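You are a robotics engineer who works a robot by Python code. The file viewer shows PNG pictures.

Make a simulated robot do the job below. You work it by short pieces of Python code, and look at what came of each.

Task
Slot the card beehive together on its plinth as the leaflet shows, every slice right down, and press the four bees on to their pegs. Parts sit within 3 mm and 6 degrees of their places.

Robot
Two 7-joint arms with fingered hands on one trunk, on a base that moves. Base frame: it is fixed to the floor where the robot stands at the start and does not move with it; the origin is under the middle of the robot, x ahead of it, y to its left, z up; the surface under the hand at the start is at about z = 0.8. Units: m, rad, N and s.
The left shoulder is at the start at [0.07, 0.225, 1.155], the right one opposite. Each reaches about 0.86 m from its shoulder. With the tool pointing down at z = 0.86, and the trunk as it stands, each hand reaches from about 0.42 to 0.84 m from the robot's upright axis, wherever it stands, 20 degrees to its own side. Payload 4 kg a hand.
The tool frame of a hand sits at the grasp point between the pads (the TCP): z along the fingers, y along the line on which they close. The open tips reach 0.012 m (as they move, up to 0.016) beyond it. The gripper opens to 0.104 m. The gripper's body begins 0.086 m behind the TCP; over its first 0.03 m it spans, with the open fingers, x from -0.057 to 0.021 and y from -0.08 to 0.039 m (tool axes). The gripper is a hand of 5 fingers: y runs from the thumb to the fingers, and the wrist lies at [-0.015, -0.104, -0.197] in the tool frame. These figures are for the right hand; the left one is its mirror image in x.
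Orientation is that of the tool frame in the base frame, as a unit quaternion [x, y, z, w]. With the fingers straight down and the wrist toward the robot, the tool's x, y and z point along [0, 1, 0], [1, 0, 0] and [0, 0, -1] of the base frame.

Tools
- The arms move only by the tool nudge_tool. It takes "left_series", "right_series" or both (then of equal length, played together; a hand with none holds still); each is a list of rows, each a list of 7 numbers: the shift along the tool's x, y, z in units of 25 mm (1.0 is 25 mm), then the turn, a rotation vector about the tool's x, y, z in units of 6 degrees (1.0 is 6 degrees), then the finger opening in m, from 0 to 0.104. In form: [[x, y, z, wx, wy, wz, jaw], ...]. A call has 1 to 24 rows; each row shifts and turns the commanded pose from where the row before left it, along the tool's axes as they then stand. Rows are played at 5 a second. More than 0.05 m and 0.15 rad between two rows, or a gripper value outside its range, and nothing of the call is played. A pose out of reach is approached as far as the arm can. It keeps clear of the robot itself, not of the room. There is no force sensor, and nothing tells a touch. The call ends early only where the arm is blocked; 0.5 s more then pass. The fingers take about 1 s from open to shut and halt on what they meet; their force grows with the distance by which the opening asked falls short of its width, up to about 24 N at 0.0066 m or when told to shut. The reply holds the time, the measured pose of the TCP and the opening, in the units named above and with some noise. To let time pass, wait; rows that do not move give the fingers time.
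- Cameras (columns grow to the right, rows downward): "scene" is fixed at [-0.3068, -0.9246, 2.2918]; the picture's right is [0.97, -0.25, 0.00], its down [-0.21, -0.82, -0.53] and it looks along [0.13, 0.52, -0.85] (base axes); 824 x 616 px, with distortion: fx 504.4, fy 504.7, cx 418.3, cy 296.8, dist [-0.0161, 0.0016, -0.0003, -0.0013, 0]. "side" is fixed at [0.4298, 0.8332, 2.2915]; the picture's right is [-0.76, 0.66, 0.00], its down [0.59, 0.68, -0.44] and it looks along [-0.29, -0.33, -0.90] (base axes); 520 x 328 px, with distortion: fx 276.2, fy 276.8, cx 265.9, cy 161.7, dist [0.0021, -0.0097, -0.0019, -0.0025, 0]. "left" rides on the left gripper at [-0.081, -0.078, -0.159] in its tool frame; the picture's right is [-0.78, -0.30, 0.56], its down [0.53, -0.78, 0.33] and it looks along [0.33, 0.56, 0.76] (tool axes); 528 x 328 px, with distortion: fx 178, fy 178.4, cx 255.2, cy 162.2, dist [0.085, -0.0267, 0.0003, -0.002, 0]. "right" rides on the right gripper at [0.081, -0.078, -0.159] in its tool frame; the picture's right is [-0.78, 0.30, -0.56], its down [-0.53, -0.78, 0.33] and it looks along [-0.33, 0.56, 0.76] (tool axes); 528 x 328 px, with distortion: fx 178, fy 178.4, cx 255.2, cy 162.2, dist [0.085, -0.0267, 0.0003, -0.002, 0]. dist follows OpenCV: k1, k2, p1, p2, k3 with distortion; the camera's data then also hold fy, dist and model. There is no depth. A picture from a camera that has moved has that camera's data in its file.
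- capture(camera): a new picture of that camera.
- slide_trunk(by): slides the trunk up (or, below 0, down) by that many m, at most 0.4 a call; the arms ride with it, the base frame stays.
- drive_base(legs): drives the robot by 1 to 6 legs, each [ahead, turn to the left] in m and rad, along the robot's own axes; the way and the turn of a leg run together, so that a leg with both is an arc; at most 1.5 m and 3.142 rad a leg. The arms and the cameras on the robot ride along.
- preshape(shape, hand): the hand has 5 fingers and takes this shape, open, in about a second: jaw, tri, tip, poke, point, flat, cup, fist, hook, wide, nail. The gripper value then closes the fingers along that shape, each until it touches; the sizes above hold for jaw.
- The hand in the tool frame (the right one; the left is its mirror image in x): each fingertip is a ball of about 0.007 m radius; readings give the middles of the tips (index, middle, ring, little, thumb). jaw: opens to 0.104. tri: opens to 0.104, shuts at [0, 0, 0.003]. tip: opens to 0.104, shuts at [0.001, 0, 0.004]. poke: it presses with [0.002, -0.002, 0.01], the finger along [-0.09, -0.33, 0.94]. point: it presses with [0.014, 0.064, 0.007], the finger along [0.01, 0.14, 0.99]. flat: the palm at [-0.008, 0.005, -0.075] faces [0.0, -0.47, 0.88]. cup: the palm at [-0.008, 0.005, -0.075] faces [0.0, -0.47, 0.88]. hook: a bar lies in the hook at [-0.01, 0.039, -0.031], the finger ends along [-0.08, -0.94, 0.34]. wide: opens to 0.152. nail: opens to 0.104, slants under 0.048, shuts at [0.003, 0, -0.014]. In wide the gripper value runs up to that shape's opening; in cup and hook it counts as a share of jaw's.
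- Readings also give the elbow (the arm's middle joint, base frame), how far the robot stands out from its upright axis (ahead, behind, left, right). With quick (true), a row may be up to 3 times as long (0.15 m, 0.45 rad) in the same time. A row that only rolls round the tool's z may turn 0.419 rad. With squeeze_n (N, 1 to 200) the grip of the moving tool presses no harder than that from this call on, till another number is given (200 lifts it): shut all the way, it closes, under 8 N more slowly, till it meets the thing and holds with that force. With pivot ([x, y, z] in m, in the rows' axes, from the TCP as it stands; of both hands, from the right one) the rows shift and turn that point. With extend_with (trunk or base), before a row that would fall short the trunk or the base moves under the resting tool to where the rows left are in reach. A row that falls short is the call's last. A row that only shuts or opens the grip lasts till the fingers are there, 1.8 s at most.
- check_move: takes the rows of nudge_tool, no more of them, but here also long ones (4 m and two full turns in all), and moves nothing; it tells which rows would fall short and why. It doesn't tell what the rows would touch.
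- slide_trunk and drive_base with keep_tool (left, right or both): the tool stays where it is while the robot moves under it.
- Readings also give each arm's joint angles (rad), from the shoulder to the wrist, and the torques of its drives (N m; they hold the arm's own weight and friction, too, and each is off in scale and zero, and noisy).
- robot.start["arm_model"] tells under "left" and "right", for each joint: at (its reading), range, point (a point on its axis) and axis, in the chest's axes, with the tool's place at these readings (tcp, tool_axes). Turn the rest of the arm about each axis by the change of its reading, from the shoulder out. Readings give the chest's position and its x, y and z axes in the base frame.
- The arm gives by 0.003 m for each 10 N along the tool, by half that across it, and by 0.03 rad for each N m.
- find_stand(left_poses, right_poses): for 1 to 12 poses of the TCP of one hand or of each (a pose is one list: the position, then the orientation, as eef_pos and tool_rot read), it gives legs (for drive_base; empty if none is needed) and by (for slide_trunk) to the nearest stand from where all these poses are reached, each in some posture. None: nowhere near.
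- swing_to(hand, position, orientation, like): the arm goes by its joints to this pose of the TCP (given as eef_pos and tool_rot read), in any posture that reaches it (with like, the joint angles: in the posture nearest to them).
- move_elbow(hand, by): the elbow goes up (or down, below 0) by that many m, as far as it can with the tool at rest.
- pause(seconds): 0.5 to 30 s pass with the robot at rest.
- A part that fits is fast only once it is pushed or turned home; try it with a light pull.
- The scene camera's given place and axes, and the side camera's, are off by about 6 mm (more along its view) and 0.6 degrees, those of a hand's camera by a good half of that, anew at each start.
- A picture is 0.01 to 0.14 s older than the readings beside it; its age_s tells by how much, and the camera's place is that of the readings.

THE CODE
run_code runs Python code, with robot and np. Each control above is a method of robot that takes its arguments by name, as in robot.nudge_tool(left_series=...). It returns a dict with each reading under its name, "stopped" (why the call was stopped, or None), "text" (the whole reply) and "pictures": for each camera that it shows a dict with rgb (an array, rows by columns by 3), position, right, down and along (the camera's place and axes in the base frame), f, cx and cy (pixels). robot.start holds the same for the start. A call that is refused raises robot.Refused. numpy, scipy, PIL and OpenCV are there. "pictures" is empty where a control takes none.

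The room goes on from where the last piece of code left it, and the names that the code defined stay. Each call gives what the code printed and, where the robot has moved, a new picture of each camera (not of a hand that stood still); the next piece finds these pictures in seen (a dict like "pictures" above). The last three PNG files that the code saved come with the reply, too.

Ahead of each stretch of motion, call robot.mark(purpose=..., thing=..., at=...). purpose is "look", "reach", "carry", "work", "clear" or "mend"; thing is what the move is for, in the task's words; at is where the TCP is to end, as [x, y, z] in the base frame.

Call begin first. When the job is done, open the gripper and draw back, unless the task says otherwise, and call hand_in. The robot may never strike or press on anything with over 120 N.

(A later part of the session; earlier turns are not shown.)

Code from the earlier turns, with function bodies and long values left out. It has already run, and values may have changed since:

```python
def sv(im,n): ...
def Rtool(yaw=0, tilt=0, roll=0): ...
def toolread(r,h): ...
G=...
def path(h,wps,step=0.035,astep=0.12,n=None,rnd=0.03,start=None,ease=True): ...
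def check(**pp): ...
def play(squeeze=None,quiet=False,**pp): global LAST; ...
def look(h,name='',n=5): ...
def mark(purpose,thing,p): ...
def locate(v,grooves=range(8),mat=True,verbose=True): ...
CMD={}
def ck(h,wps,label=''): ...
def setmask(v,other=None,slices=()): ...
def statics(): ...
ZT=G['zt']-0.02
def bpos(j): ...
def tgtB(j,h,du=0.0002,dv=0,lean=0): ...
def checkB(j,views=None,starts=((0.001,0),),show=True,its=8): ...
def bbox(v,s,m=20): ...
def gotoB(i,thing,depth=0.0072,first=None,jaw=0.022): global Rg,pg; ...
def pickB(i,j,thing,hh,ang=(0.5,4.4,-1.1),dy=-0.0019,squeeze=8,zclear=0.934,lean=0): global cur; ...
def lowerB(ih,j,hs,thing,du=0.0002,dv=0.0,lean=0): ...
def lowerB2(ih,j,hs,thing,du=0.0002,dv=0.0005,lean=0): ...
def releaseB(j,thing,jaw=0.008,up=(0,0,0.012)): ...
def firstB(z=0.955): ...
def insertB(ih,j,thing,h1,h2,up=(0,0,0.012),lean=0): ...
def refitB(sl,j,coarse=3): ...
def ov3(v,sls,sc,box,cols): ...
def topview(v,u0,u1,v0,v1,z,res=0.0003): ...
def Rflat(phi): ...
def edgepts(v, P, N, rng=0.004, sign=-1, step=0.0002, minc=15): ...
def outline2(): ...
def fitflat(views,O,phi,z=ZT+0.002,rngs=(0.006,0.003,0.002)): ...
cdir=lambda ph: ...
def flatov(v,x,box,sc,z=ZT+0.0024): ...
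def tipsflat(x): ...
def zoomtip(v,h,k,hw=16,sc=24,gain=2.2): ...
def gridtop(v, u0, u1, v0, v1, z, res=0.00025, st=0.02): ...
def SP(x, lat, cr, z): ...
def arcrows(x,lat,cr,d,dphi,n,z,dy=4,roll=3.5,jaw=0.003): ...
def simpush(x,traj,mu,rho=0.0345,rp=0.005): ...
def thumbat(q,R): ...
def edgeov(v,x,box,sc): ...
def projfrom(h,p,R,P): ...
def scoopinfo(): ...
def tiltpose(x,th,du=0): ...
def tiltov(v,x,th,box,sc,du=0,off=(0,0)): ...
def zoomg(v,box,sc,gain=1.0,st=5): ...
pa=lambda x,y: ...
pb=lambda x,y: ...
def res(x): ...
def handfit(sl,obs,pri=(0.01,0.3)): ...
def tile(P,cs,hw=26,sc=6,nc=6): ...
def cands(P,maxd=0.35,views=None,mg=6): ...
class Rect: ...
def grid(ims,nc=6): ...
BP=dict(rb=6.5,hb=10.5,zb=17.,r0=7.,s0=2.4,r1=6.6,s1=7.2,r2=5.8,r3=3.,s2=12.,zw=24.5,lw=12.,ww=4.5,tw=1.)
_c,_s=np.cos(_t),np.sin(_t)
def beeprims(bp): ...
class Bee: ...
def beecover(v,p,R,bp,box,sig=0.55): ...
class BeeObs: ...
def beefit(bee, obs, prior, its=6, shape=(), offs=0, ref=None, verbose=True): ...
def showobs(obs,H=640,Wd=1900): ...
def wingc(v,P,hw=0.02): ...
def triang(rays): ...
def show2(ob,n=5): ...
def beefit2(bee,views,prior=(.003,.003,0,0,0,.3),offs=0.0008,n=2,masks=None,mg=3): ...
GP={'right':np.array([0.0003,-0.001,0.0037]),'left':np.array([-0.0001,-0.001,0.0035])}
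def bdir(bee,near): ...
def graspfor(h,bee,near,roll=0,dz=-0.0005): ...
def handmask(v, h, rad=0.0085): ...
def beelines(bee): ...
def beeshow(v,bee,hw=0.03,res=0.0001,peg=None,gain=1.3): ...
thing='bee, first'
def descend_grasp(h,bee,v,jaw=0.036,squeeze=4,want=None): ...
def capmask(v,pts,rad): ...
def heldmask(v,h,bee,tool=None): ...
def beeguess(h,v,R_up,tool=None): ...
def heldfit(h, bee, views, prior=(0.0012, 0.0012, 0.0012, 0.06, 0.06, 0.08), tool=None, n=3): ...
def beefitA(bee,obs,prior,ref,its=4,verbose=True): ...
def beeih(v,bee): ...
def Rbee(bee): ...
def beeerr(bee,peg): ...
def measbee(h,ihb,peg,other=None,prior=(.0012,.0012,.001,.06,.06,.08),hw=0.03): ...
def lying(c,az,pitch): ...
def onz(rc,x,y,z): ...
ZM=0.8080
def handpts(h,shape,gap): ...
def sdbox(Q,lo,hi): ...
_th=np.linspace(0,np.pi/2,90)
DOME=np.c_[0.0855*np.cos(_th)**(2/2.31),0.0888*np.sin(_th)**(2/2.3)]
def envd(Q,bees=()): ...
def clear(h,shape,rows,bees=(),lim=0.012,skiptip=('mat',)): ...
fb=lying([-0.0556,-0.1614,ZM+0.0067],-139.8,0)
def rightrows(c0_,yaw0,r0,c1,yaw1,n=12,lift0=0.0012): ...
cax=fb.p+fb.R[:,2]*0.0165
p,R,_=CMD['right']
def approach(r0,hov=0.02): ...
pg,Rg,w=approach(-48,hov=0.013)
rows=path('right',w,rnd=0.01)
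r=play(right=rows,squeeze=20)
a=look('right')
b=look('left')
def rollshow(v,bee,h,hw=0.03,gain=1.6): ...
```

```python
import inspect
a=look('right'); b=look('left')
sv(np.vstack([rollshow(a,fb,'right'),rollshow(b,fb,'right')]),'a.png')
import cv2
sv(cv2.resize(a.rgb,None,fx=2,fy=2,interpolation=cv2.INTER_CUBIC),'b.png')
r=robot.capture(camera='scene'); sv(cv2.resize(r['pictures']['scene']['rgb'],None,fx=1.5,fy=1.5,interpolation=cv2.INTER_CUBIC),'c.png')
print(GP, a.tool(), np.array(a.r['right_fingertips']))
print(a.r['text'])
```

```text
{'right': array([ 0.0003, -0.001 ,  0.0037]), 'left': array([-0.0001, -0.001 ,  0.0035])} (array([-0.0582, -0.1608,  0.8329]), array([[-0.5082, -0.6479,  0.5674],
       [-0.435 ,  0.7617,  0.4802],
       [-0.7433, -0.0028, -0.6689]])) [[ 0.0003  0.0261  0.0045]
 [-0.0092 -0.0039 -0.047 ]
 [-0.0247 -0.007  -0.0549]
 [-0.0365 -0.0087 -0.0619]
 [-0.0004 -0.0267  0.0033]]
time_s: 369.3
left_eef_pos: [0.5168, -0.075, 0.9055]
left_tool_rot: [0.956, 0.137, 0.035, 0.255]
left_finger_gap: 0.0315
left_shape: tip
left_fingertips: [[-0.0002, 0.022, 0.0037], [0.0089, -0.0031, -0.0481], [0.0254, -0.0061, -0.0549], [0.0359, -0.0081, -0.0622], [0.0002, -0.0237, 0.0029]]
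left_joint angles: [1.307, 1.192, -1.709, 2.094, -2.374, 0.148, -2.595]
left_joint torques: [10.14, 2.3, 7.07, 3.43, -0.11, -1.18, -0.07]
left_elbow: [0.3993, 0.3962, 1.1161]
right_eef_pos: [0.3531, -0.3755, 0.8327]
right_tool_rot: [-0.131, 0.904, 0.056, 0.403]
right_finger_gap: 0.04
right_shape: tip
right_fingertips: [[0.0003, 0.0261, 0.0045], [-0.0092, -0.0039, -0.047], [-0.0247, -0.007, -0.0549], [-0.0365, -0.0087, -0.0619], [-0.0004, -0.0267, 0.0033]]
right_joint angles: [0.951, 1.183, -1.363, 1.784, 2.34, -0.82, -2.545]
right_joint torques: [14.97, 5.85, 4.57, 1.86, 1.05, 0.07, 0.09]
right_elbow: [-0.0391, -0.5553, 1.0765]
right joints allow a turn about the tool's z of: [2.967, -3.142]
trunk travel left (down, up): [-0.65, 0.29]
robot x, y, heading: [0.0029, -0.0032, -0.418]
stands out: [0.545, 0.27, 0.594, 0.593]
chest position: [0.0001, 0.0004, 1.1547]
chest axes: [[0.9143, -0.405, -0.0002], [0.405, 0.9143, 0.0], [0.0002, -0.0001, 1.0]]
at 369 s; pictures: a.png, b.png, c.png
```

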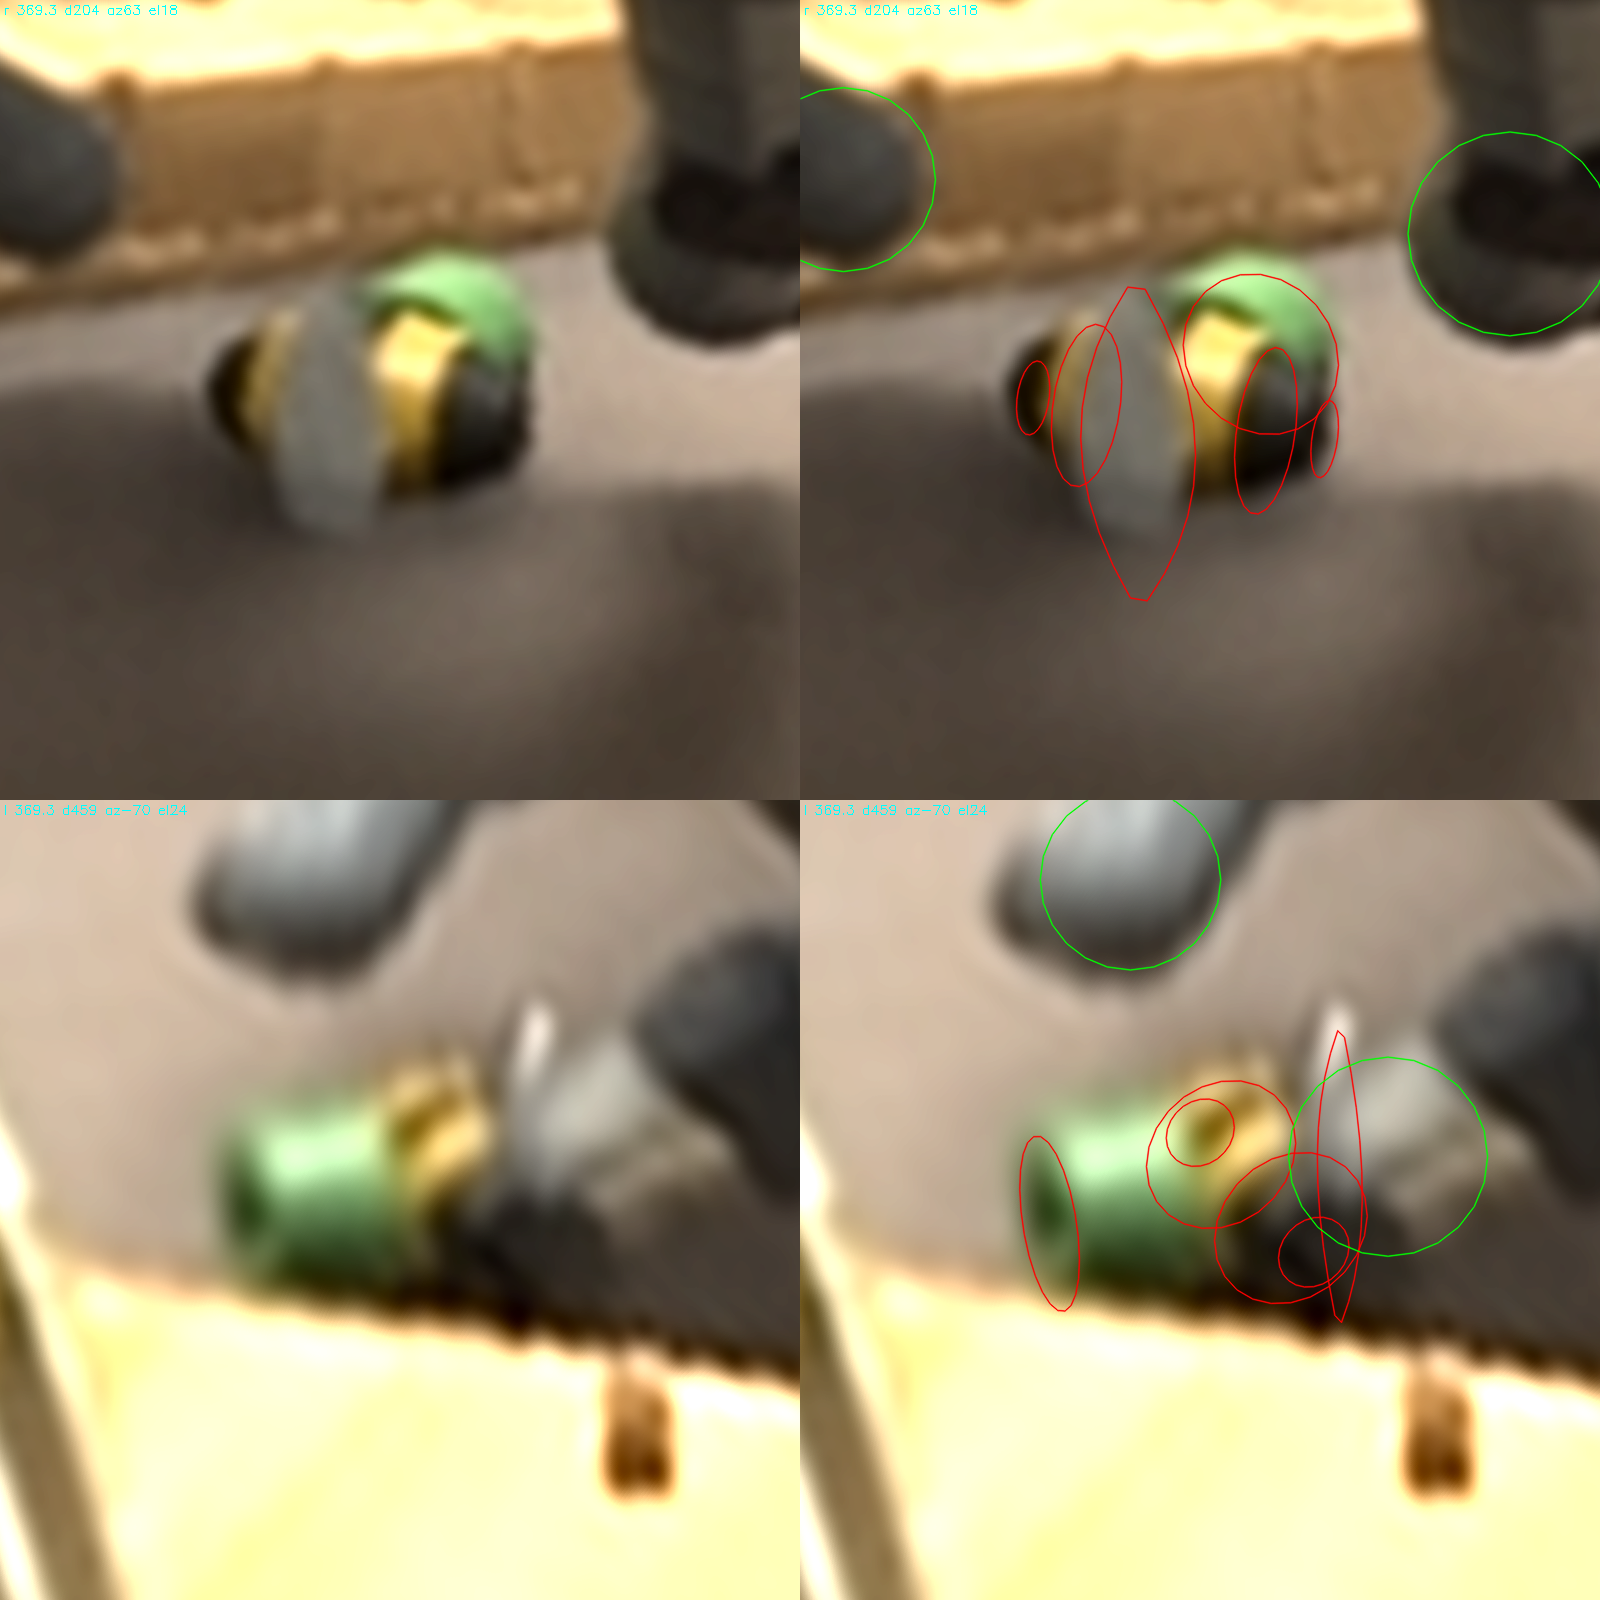

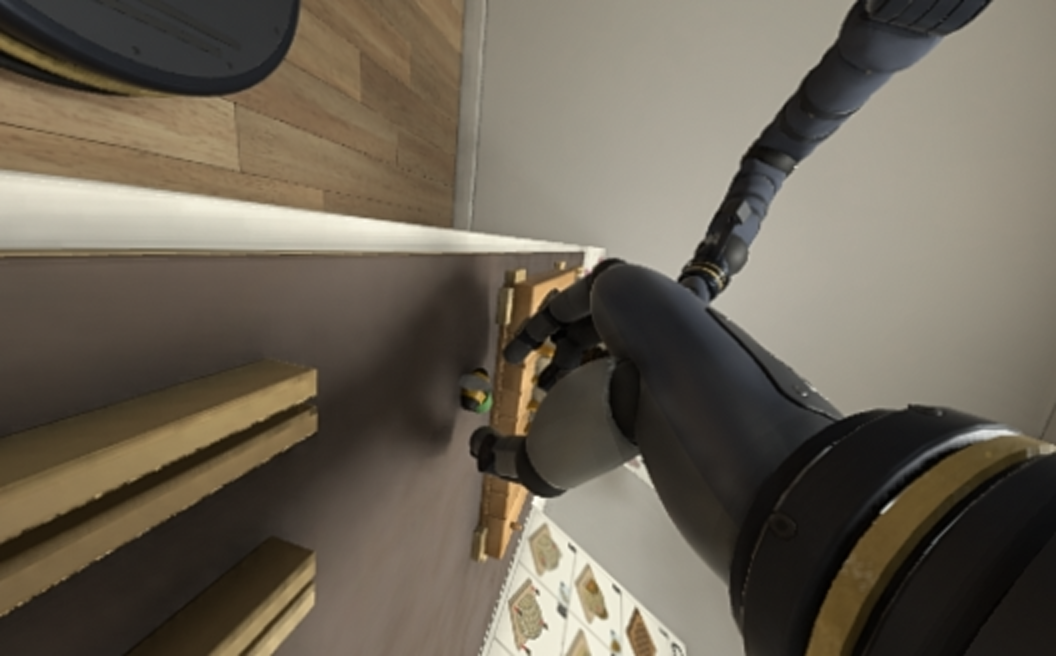

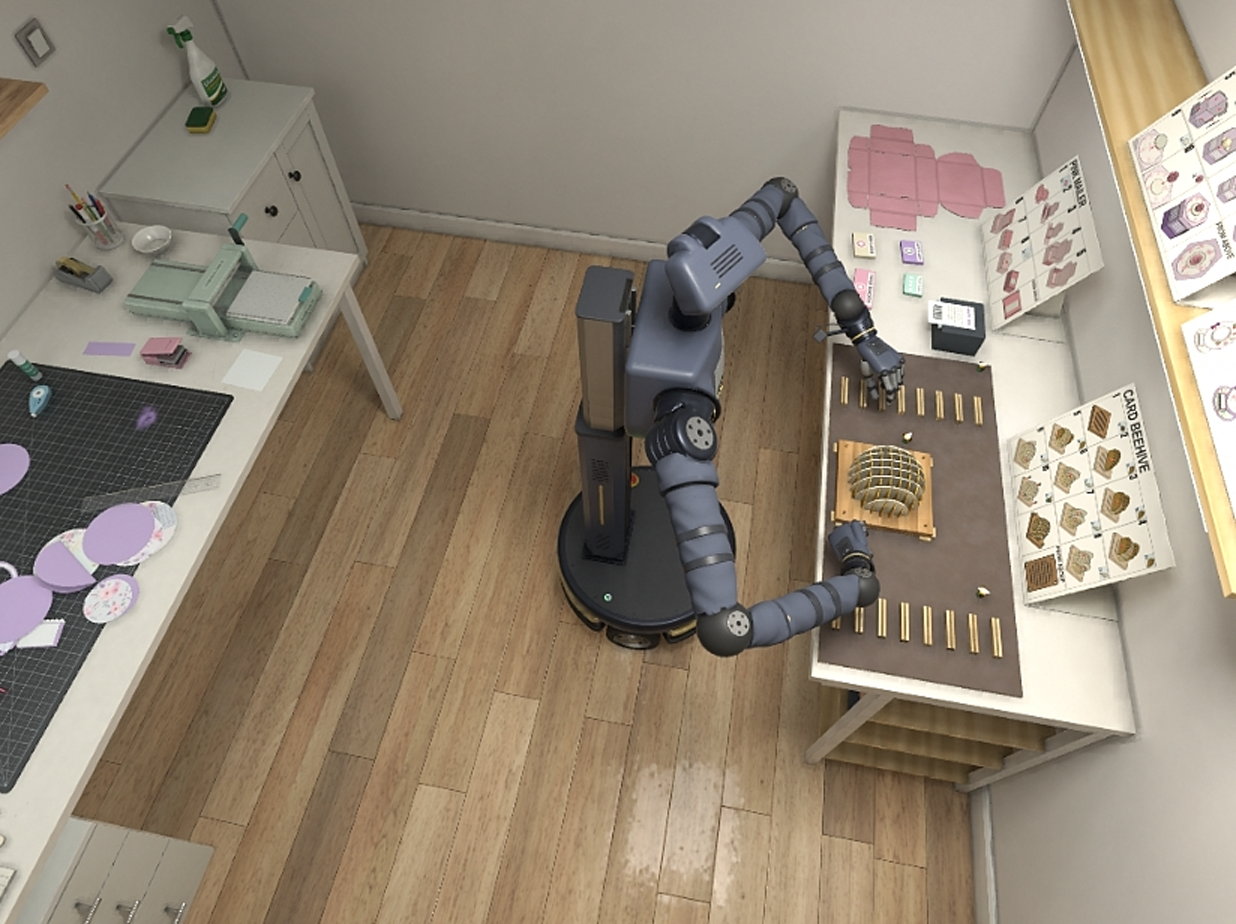

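```python
p,R,j=CMD['right']
pg2=np.array([p[0],p[1]-0.0005,0.8190])
mark('mend','bee, first',pg2)
rows=[(p+(pg2-p)*f_,R,j+(0.036-j)*f_) for f_ in (0.45,0.8,1)]
r=play(right=rows,squeeze=20)
a=look('right'); b=look('left')
setmask(b,slices=statics()); locate(b)
sv(np.vstack([rollshow(a,fb,'right'),rollshow(b,fb,'right')]),'a.png')
pr,Rr=a.tool(); print(pr, [(pr+Rr@t).round(4) for t in np.array(a.r['right_fingertips'])[[0,4]]], a.r['right_joint torques'])
```

```text
t 370.3 stopped None
right [-0.0584 -0.1622  0.818 ] yaw 130.22 tilt 0.05 roll -48.05 gap 0.0333 q [ 0.92  1.17 -1.36  1.76  2.34 -0.81 -2.58] tq [13.67, 6.01, 3.68, 2.6, 0.81, -0.08, 0.17]
   err mm [-0.2  0.6 -1. ] deg [-0.01 -0.07  0.02]
locate  left 35 rms 0.52 [ 0.99  0.02 -0.32  0.36  0.02 -0.91]
[-0.058  -0.1614  0.8185] [array([-0.0704, -0.1421,  0.8158]), array([-0.0398, -0.1789,  0.8164])] [13.67, 6.01, 3.68, 2.6, 0.81, -0.08, 0.17]
at 370 s; pictures: scene, right, side, a.png
```

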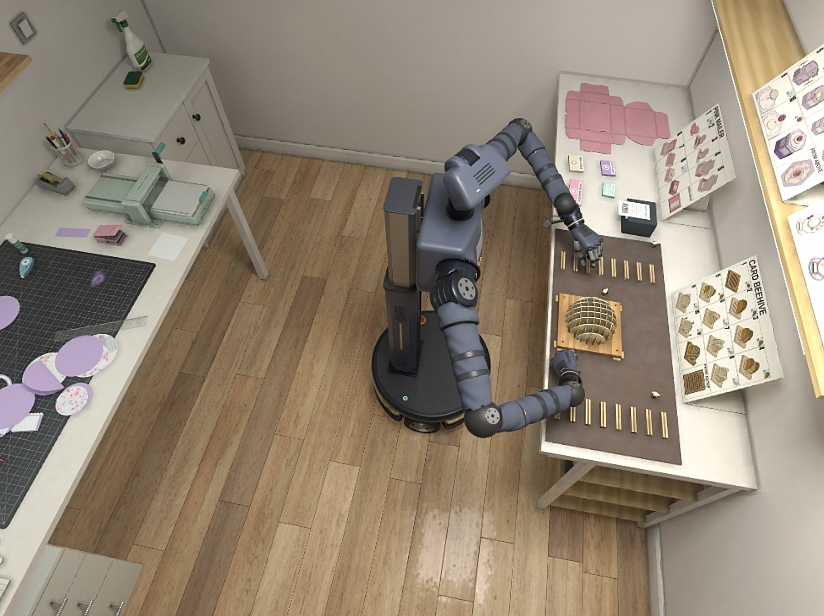

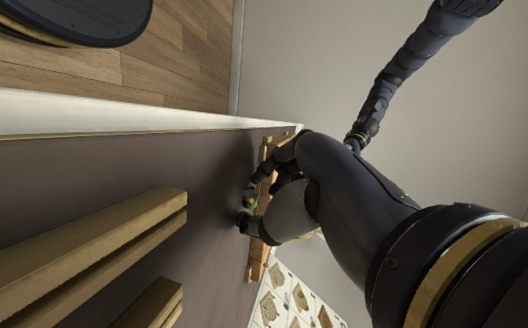

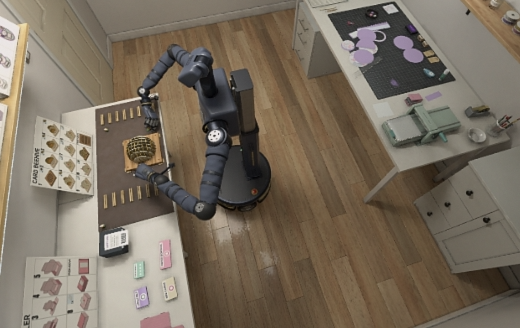

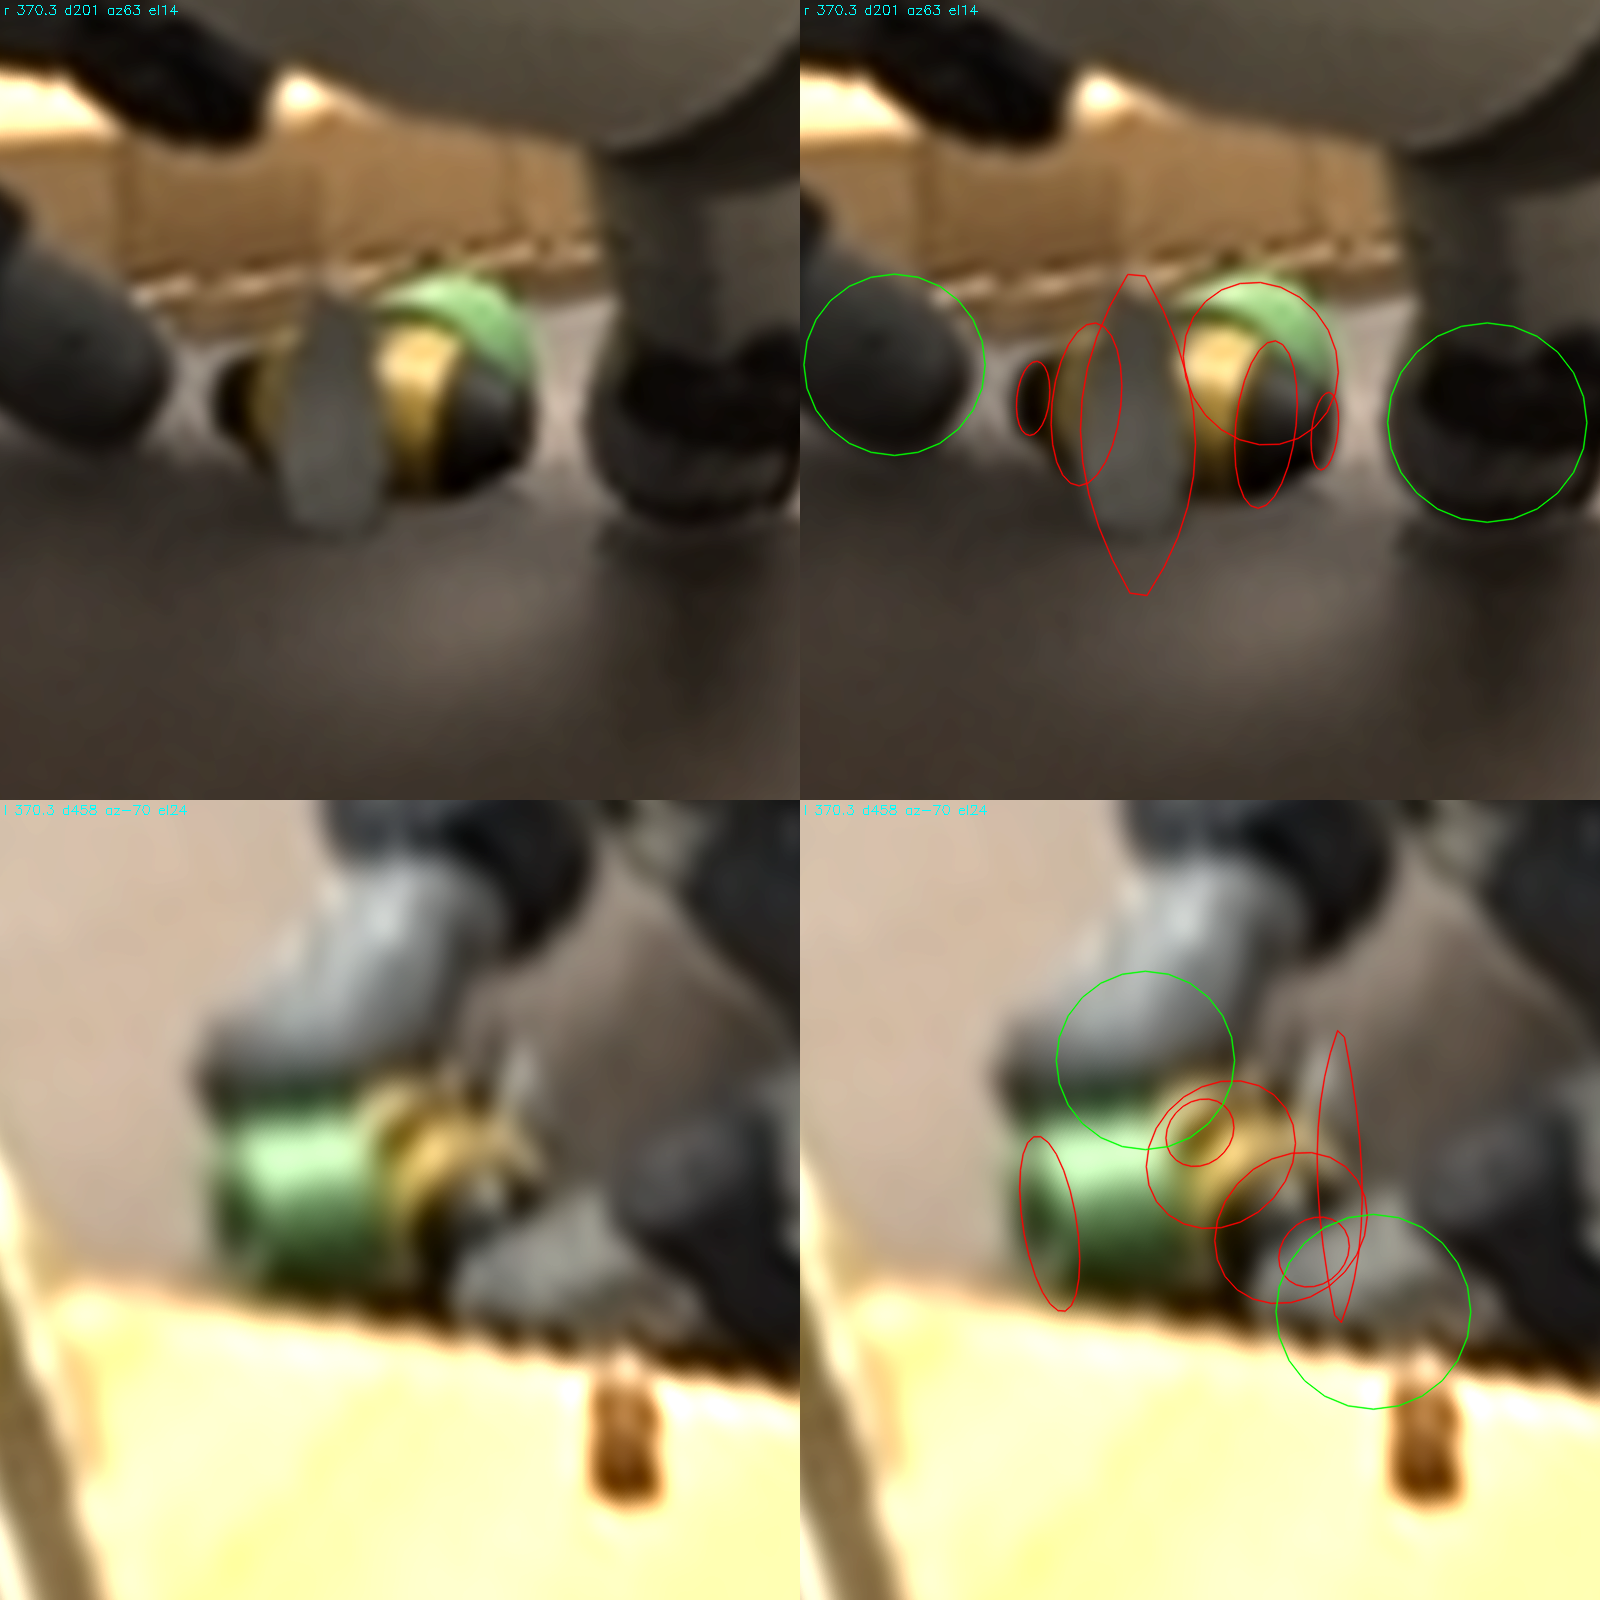

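```python
p,R,j=CMD['right']
pg3=p-0.0005*cdir(40)
mark('mend','bee, first',pg3)
r=play(right=[(pg3,R,j),(pg3,R,0.0)],squeeze=1.5)
a=look('right'); b=look('left')
setmask(b,slices=statics()); locate(b)
sv(np.vstack([rollshow(a,fb,'right'),rollshow(b,fb,'right')]),'a.png')
pr,Rr=a.tool(); print(pr, [(pr+Rr@t).round(4) for t in np.array(a.r['right_fingertips'])[[0,4]]], a.r['right_joint torques'],a.r['right_fingertips'],a.r['right_finger_gap'])
```

```text
t 371.2 stopped None
right [-0.0592 -0.1607  0.819 ] yaw 130.31 tilt 0.08 roll -47.89 gap 0.0214 q [ 0.92  1.17 -1.36  1.76  2.34 -0.81 -2.58] tq [14.18, 6.04, 4.17, 0.9, 0.68, 0.18, 0.06]
   err mm [-0.6  2.4  0. ] deg [-0.13  0.03  0.11]
locate  left 36 rms 0.48 [ 1.15  0.19 -0.35  0.68 -0.44 -0.69]
[-0.059  -0.1607  0.8192] [array([-0.0685, -0.1439,  0.8156]), array([-0.0445, -0.1736,  0.8169])] [14.18, 6.04, 4.17, 0.9, 0.68, 0.18, 0.06] [[0.0002, 0.019, 0.0051], [-0.0092, -0.0039, -0.047], [-0.0247, -0.007, -0.0549], [-0.0365, -0.0087, -0.0619], [0.0, -0.0192, 0.0036]] 0.0214
at 371 s; pictures: scene, right, side, a.png
```

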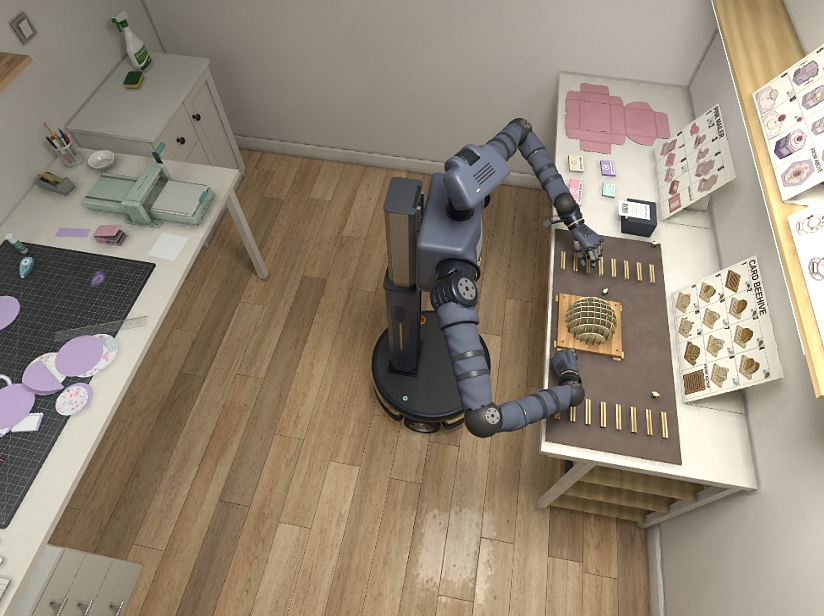

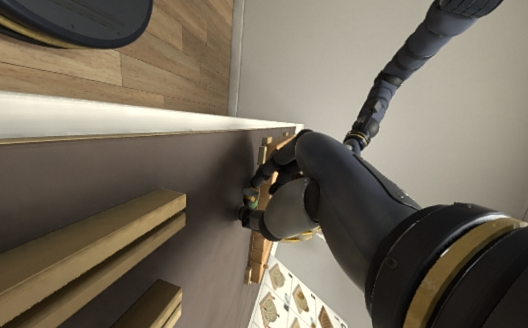

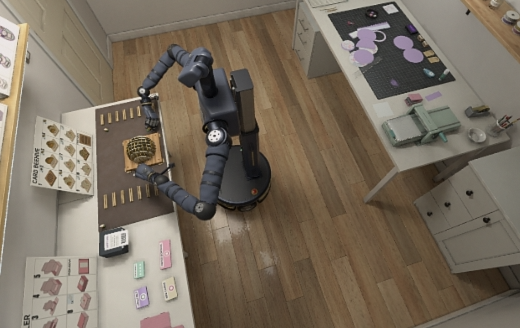

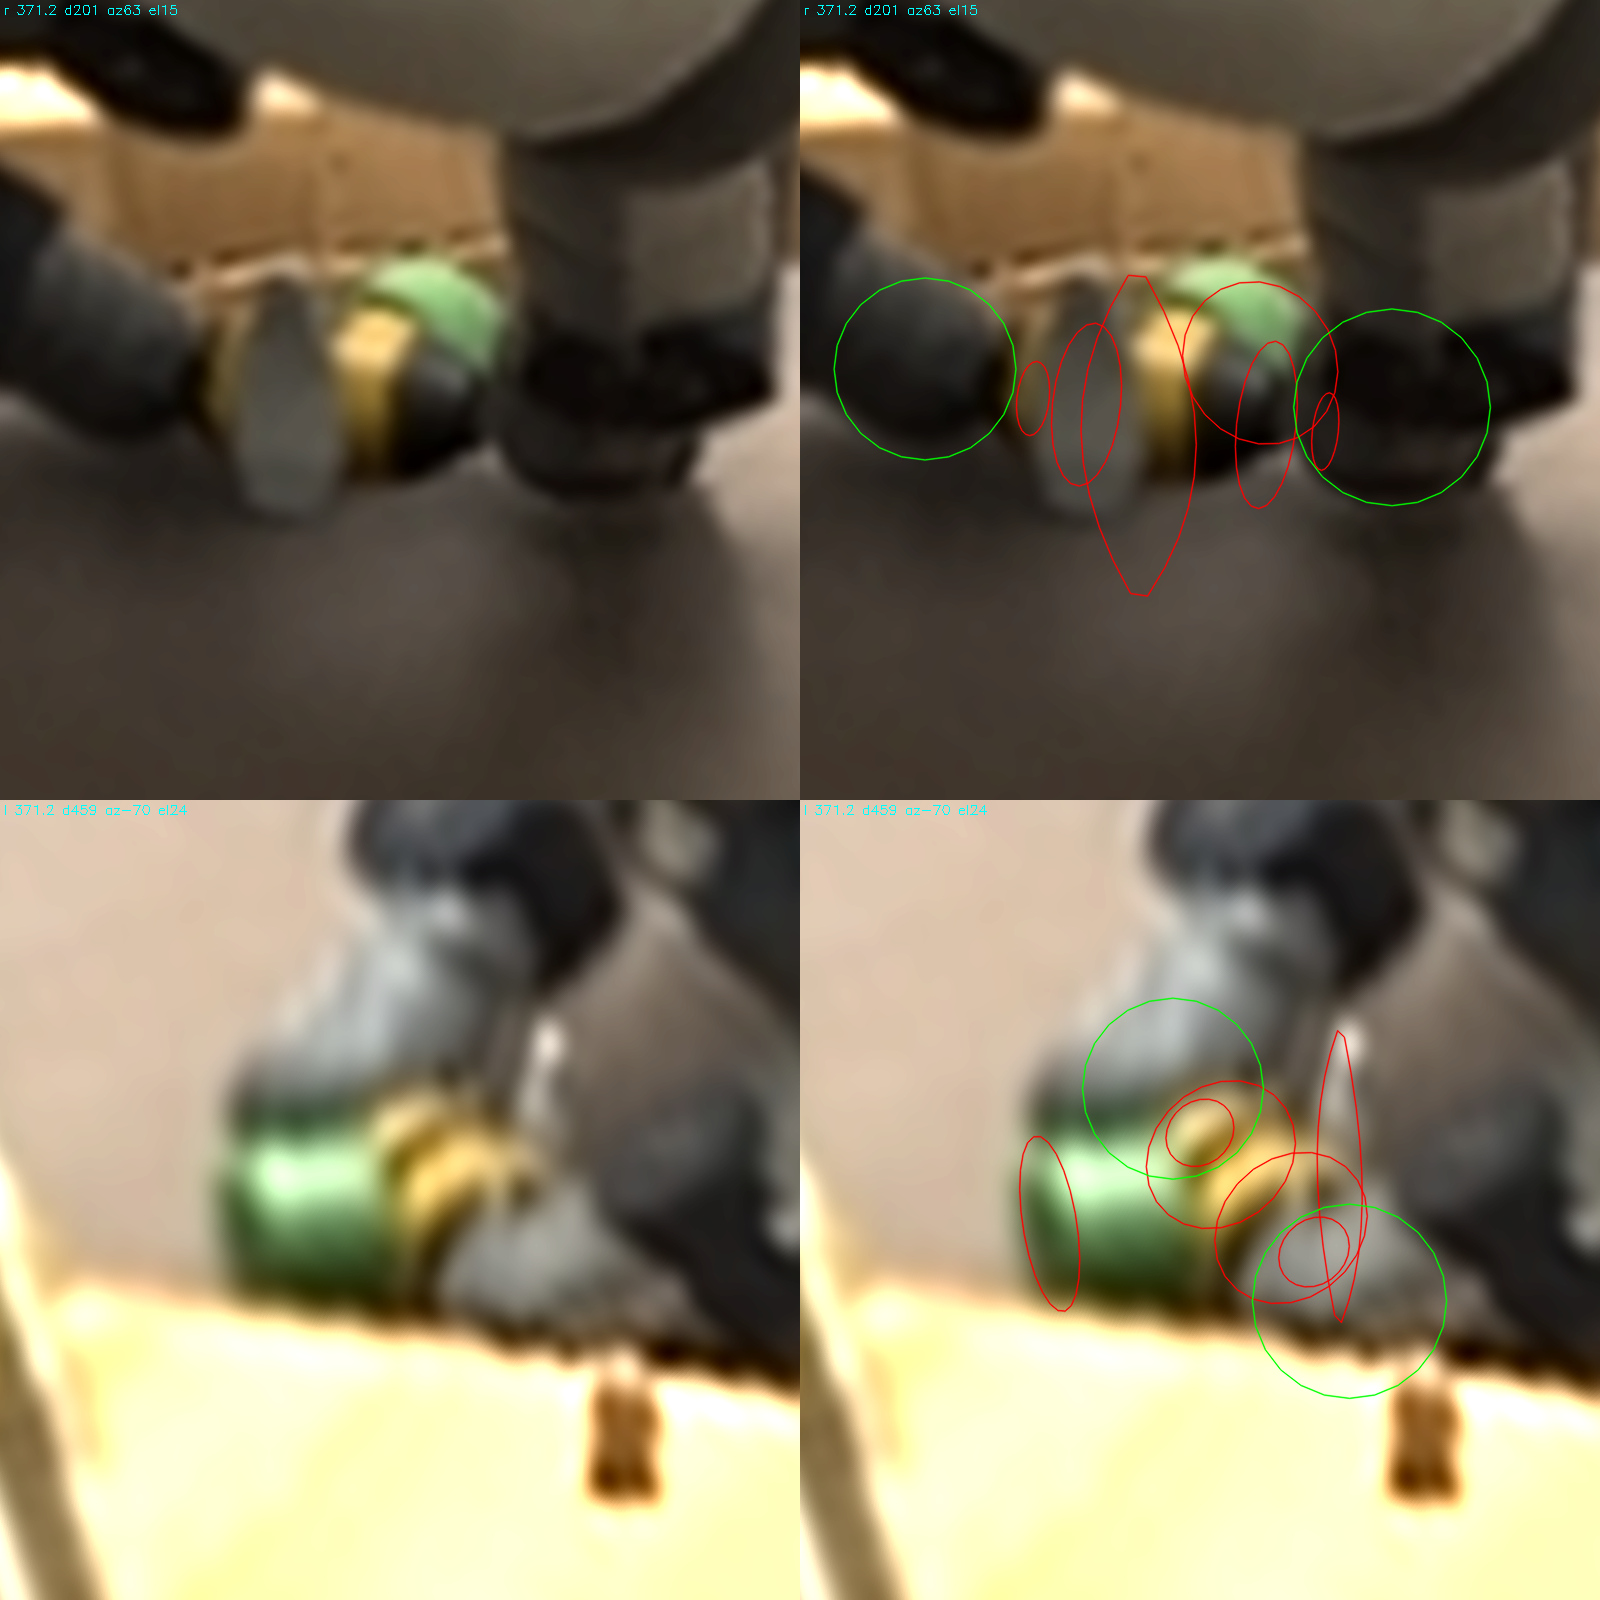

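```python
p,R,j=CMD['right']
c0=p+R@GP['right']
rows=rightrows(c0,130.2,-48,np.array([-0.055,-0.19]),115)
print(check(right=rows)['text'][:300])
clear('right','tip',rows)
print([ (q[0]+q[1]@GP['right']).round(4).tolist() for q in rows])
```

```text
every row is in reach
right fingertips at the last pose, as now bent (base frame): [[0.344, -0.382, 0.826], [0.386, -0.404, 0.859], [0.403, -0.406, 0.854], [0.416, -0.407, 0.852], [0.347, -0.419, 0.827]]
every row is in reach
right fingertips at the last pose, as now bent (base frame): [[0.344, -0.382, 0.826], [0.386, -0.404, 0.859], [0.403, -0.406, 0.854], [0.416, -0.407, 0.852], [0.347, -0.419, 0.827]]
clearance mm: all > 12
[[-0.056, -0.1628, 0.8192], [-0.0559, -0.1643, 0.8226], [-0.0558, -0.1666, 0.8244], [-0.0557, -0.1694, 0.826], [-0.0556, -0.1727, 0.8273], [-0.0555, -0.1761, 0.8283], [-0.0554, -0.1796, 0.8291], [-0.0553, -0.1828, 0.8296], [-0.0552, -0.1857, 0.8298], [-0.0551, -0.1879, 0.8296], [-0.055, -0.1895, 0.8292], [-0.055, -0.19, 0.8285]]
at 371 s; pictures: scene, side
```

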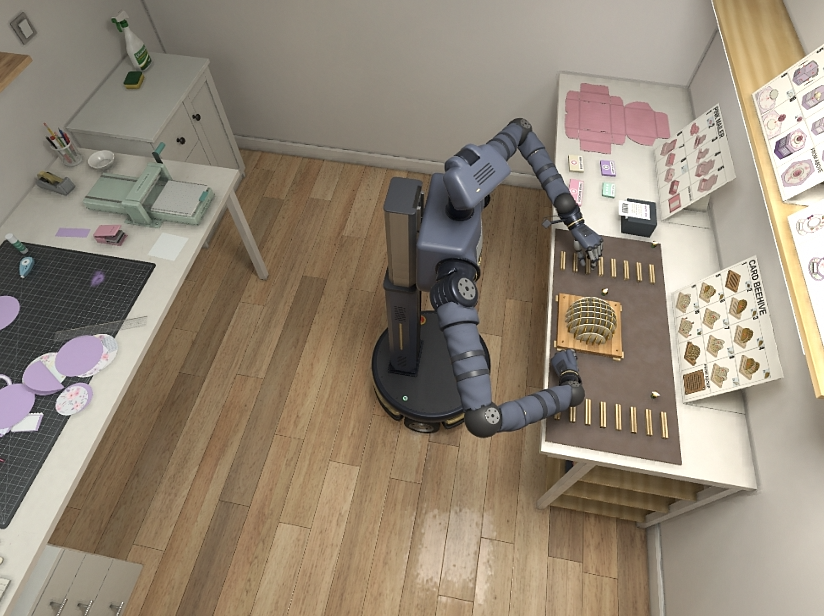

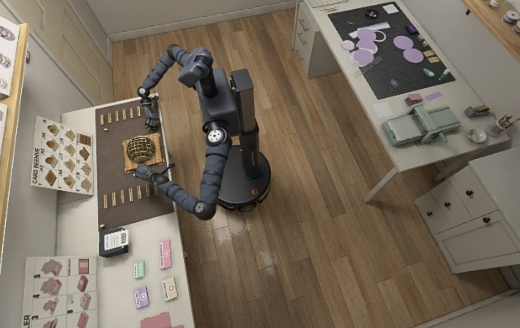

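```python
mark('mend','bee, first',rows[-1][0])
r=play(right=rows,squeeze=1.5)
a=look('right'); b=look('left')
setmask(b,slices=statics()); locate(b)
pr,Rr=a.tool(); c1=pr+Rr@GP['right']
ub=Bee(c1-[0,0,0.0165],25)
sv(np.vstack([rollshow(a,ub,'right'),rollshow(b,ub,'right')]),'a.png')
print(pr, [(pr+Rr@t).round(4) for t in np.array(a.r['right_fingertips'])[[0,4]]], a.r['right_fingertips'],a.r['right_finger_gap'])
```

```text
t 374.1 stopped None
right [-0.053  -0.1853  0.831 ] yaw 115.00 tilt 0.35 roll 42.09 gap 0.0173 q [ 1.32  0.4  -1.74  0.72  2.23 -1.93 -1.41] tq [26.66, 1.49, 3.07, -0.43, 0.85, -0.42, 0.06]
   err mm [-0.   2.7 -0. ] deg [-0.36 -0.06 -0.  ]
locate  left 43 rms 0.49 [ 1.28  0.31 -0.58  0.78 -0.43 -0.58]
[-0.0536 -0.1857  0.8306] [array([-0.0638, -0.1719,  0.8272]), array([-0.0477, -0.2042,  0.8281])] [[0.0003, 0.0169, 0.0048], [-0.0092, -0.0036, -0.0497], [-0.0244, -0.0072, -0.0585], [-0.0369, -0.0086, -0.0631], [0.0, -0.0192, 0.0036]] 0.0173
at 374 s; pictures: scene, right, side, a.png
```

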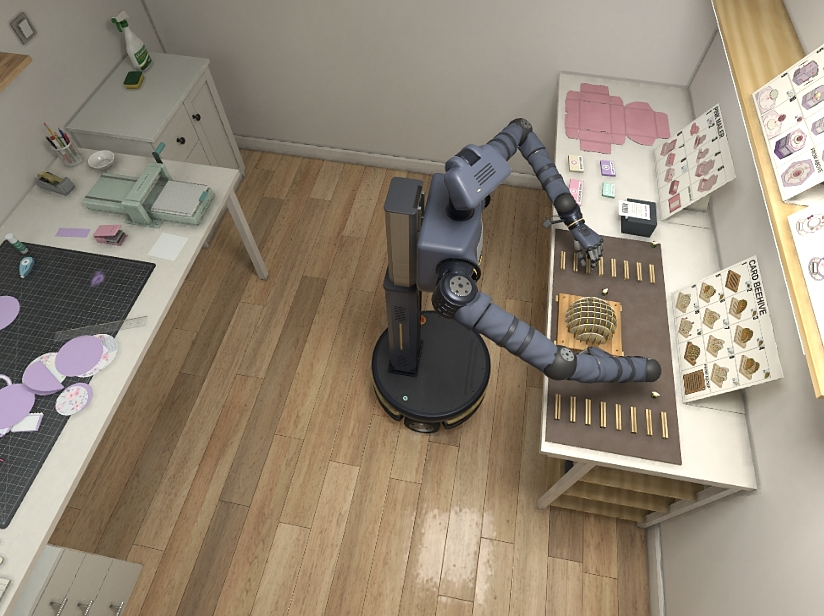

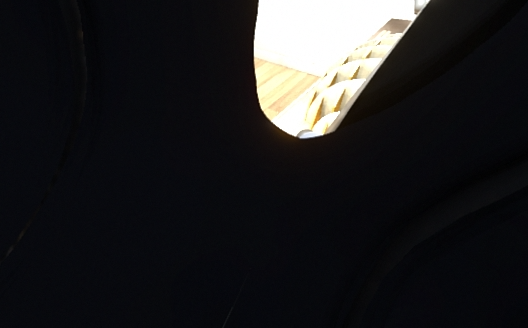

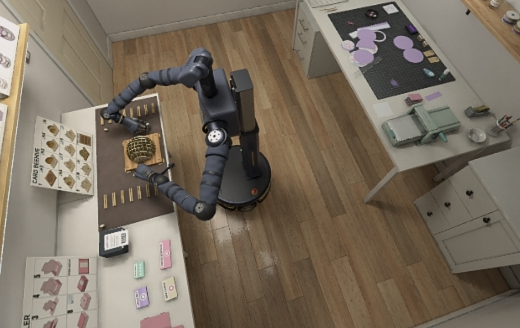

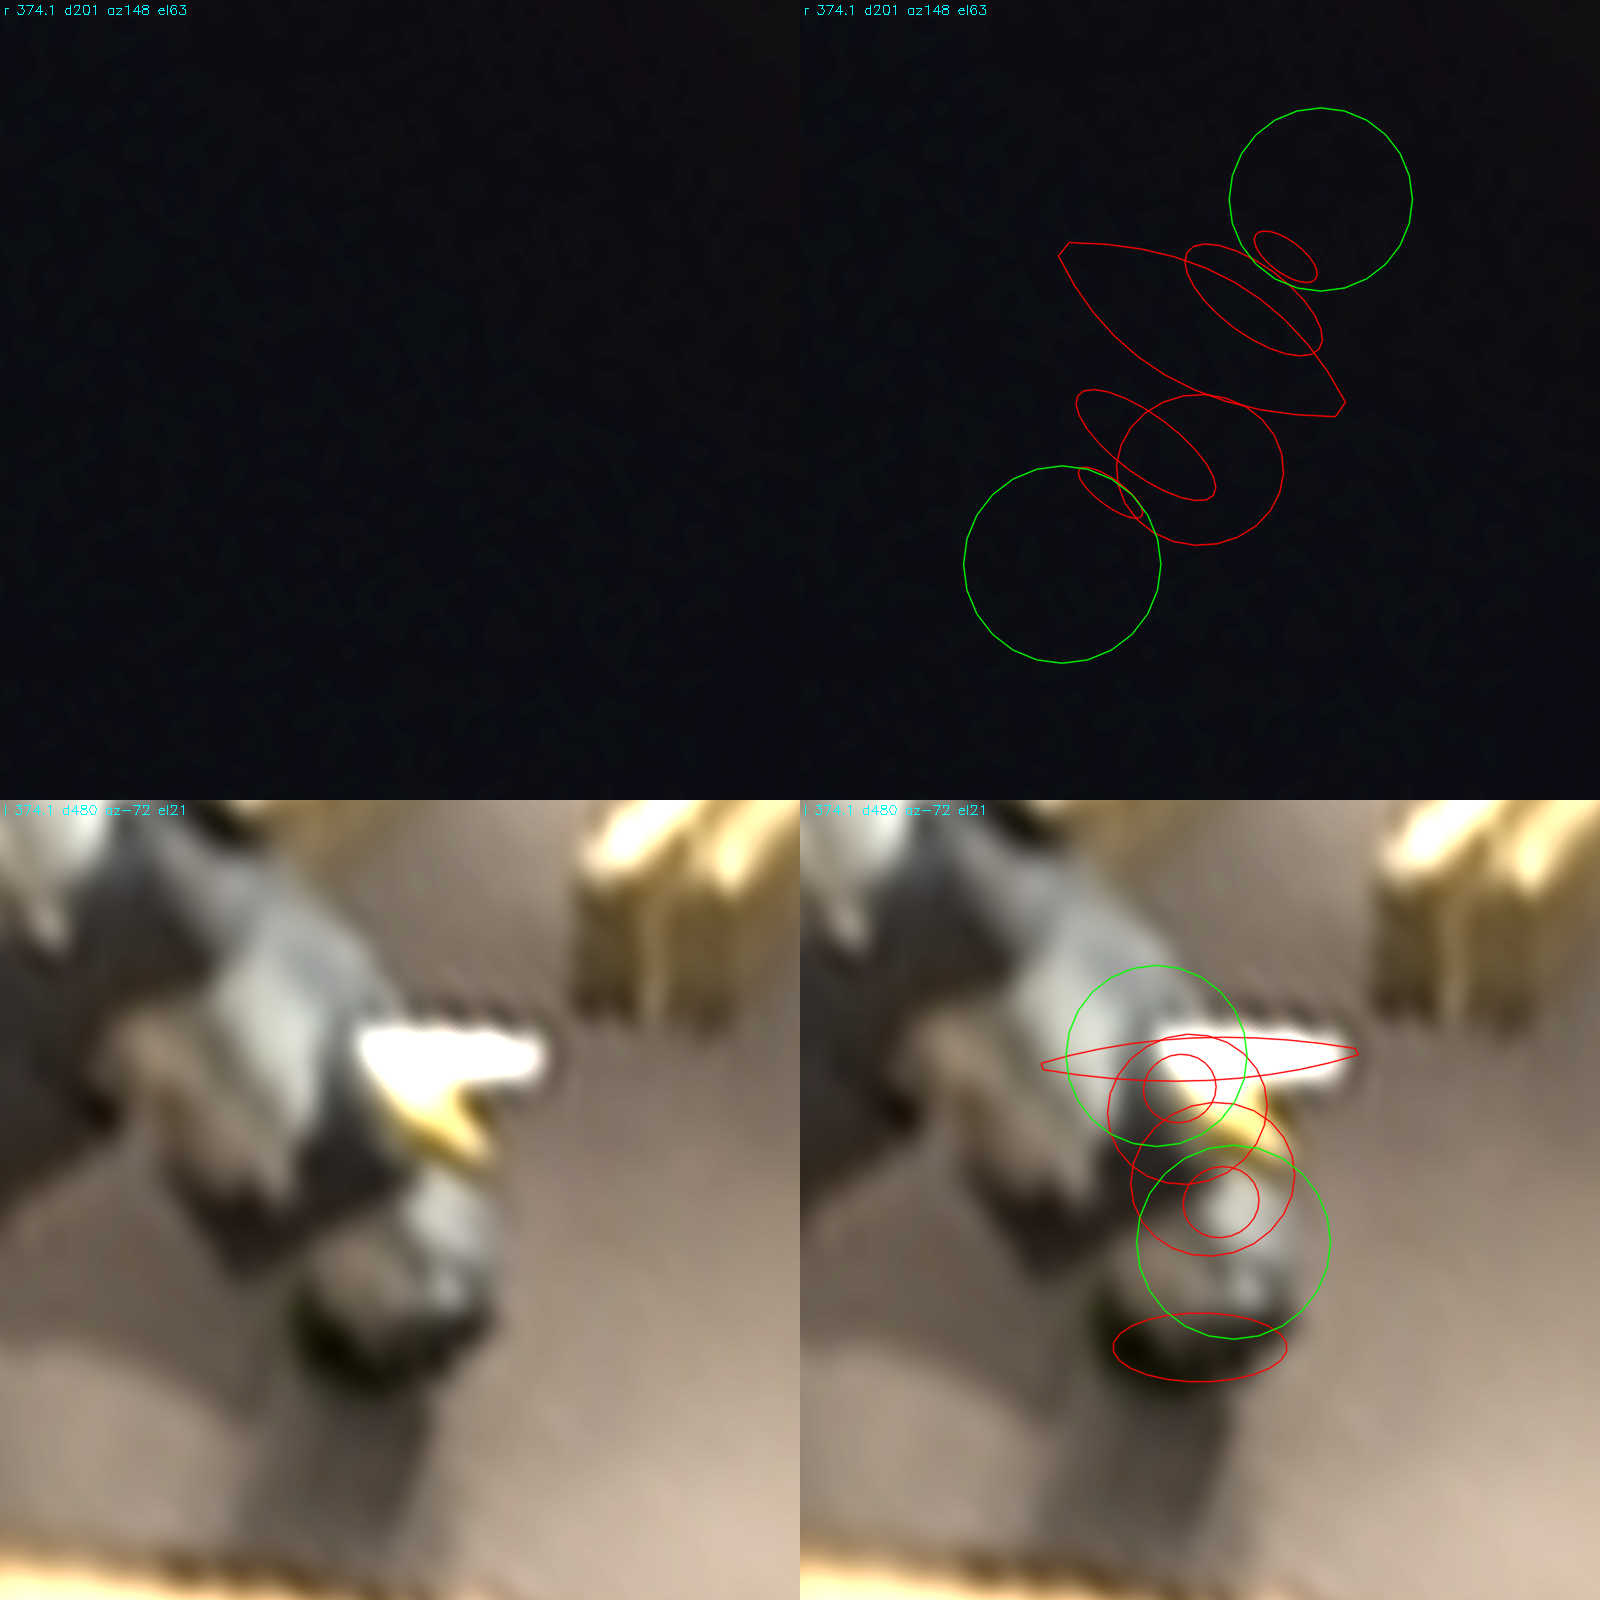

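```python
p,R,j=CMD['right']
pd=p+[0,0,-0.0038]
mark('mend','bee, first',pd)
r=play(right=[(p+[0,0,-0.002],R,0.0),(pd,R,0.0),(pd,R,0.0),(pd,R,0.028),(pd,R,0.042)],squeeze=1.5)
b=look('left')
setmask(b,slices=statics()); locate(b)
pr,Rr=toolread(r,'right'); c1=pr+Rr@GP['right']
ub=Bee(np.r_[c1[:2],ZM],25)
sv(rollshow(b,ub,'right'),'a.png')
```

```text
t 376.1 stopped None
right [-0.0526 -0.1859  0.8274] yaw 115.10 tilt 0.31 roll 41.95 gap 0.041 q [ 1.31  0.39 -1.74  0.7   2.22 -1.93 -1.42] tq [26.97, 0.73, 2.83, -0.27, 0.85, -0.42, -0.03]
   err mm [0.3 2.1 0.2] deg [-0.26 -0.18  0.1 ]
locate  left 46 rms 0.47 [ 1.19  0.24 -0.54  0.69 -0.33 -0.79]
at 376 s; pictures: scene, right, side, a.png
```

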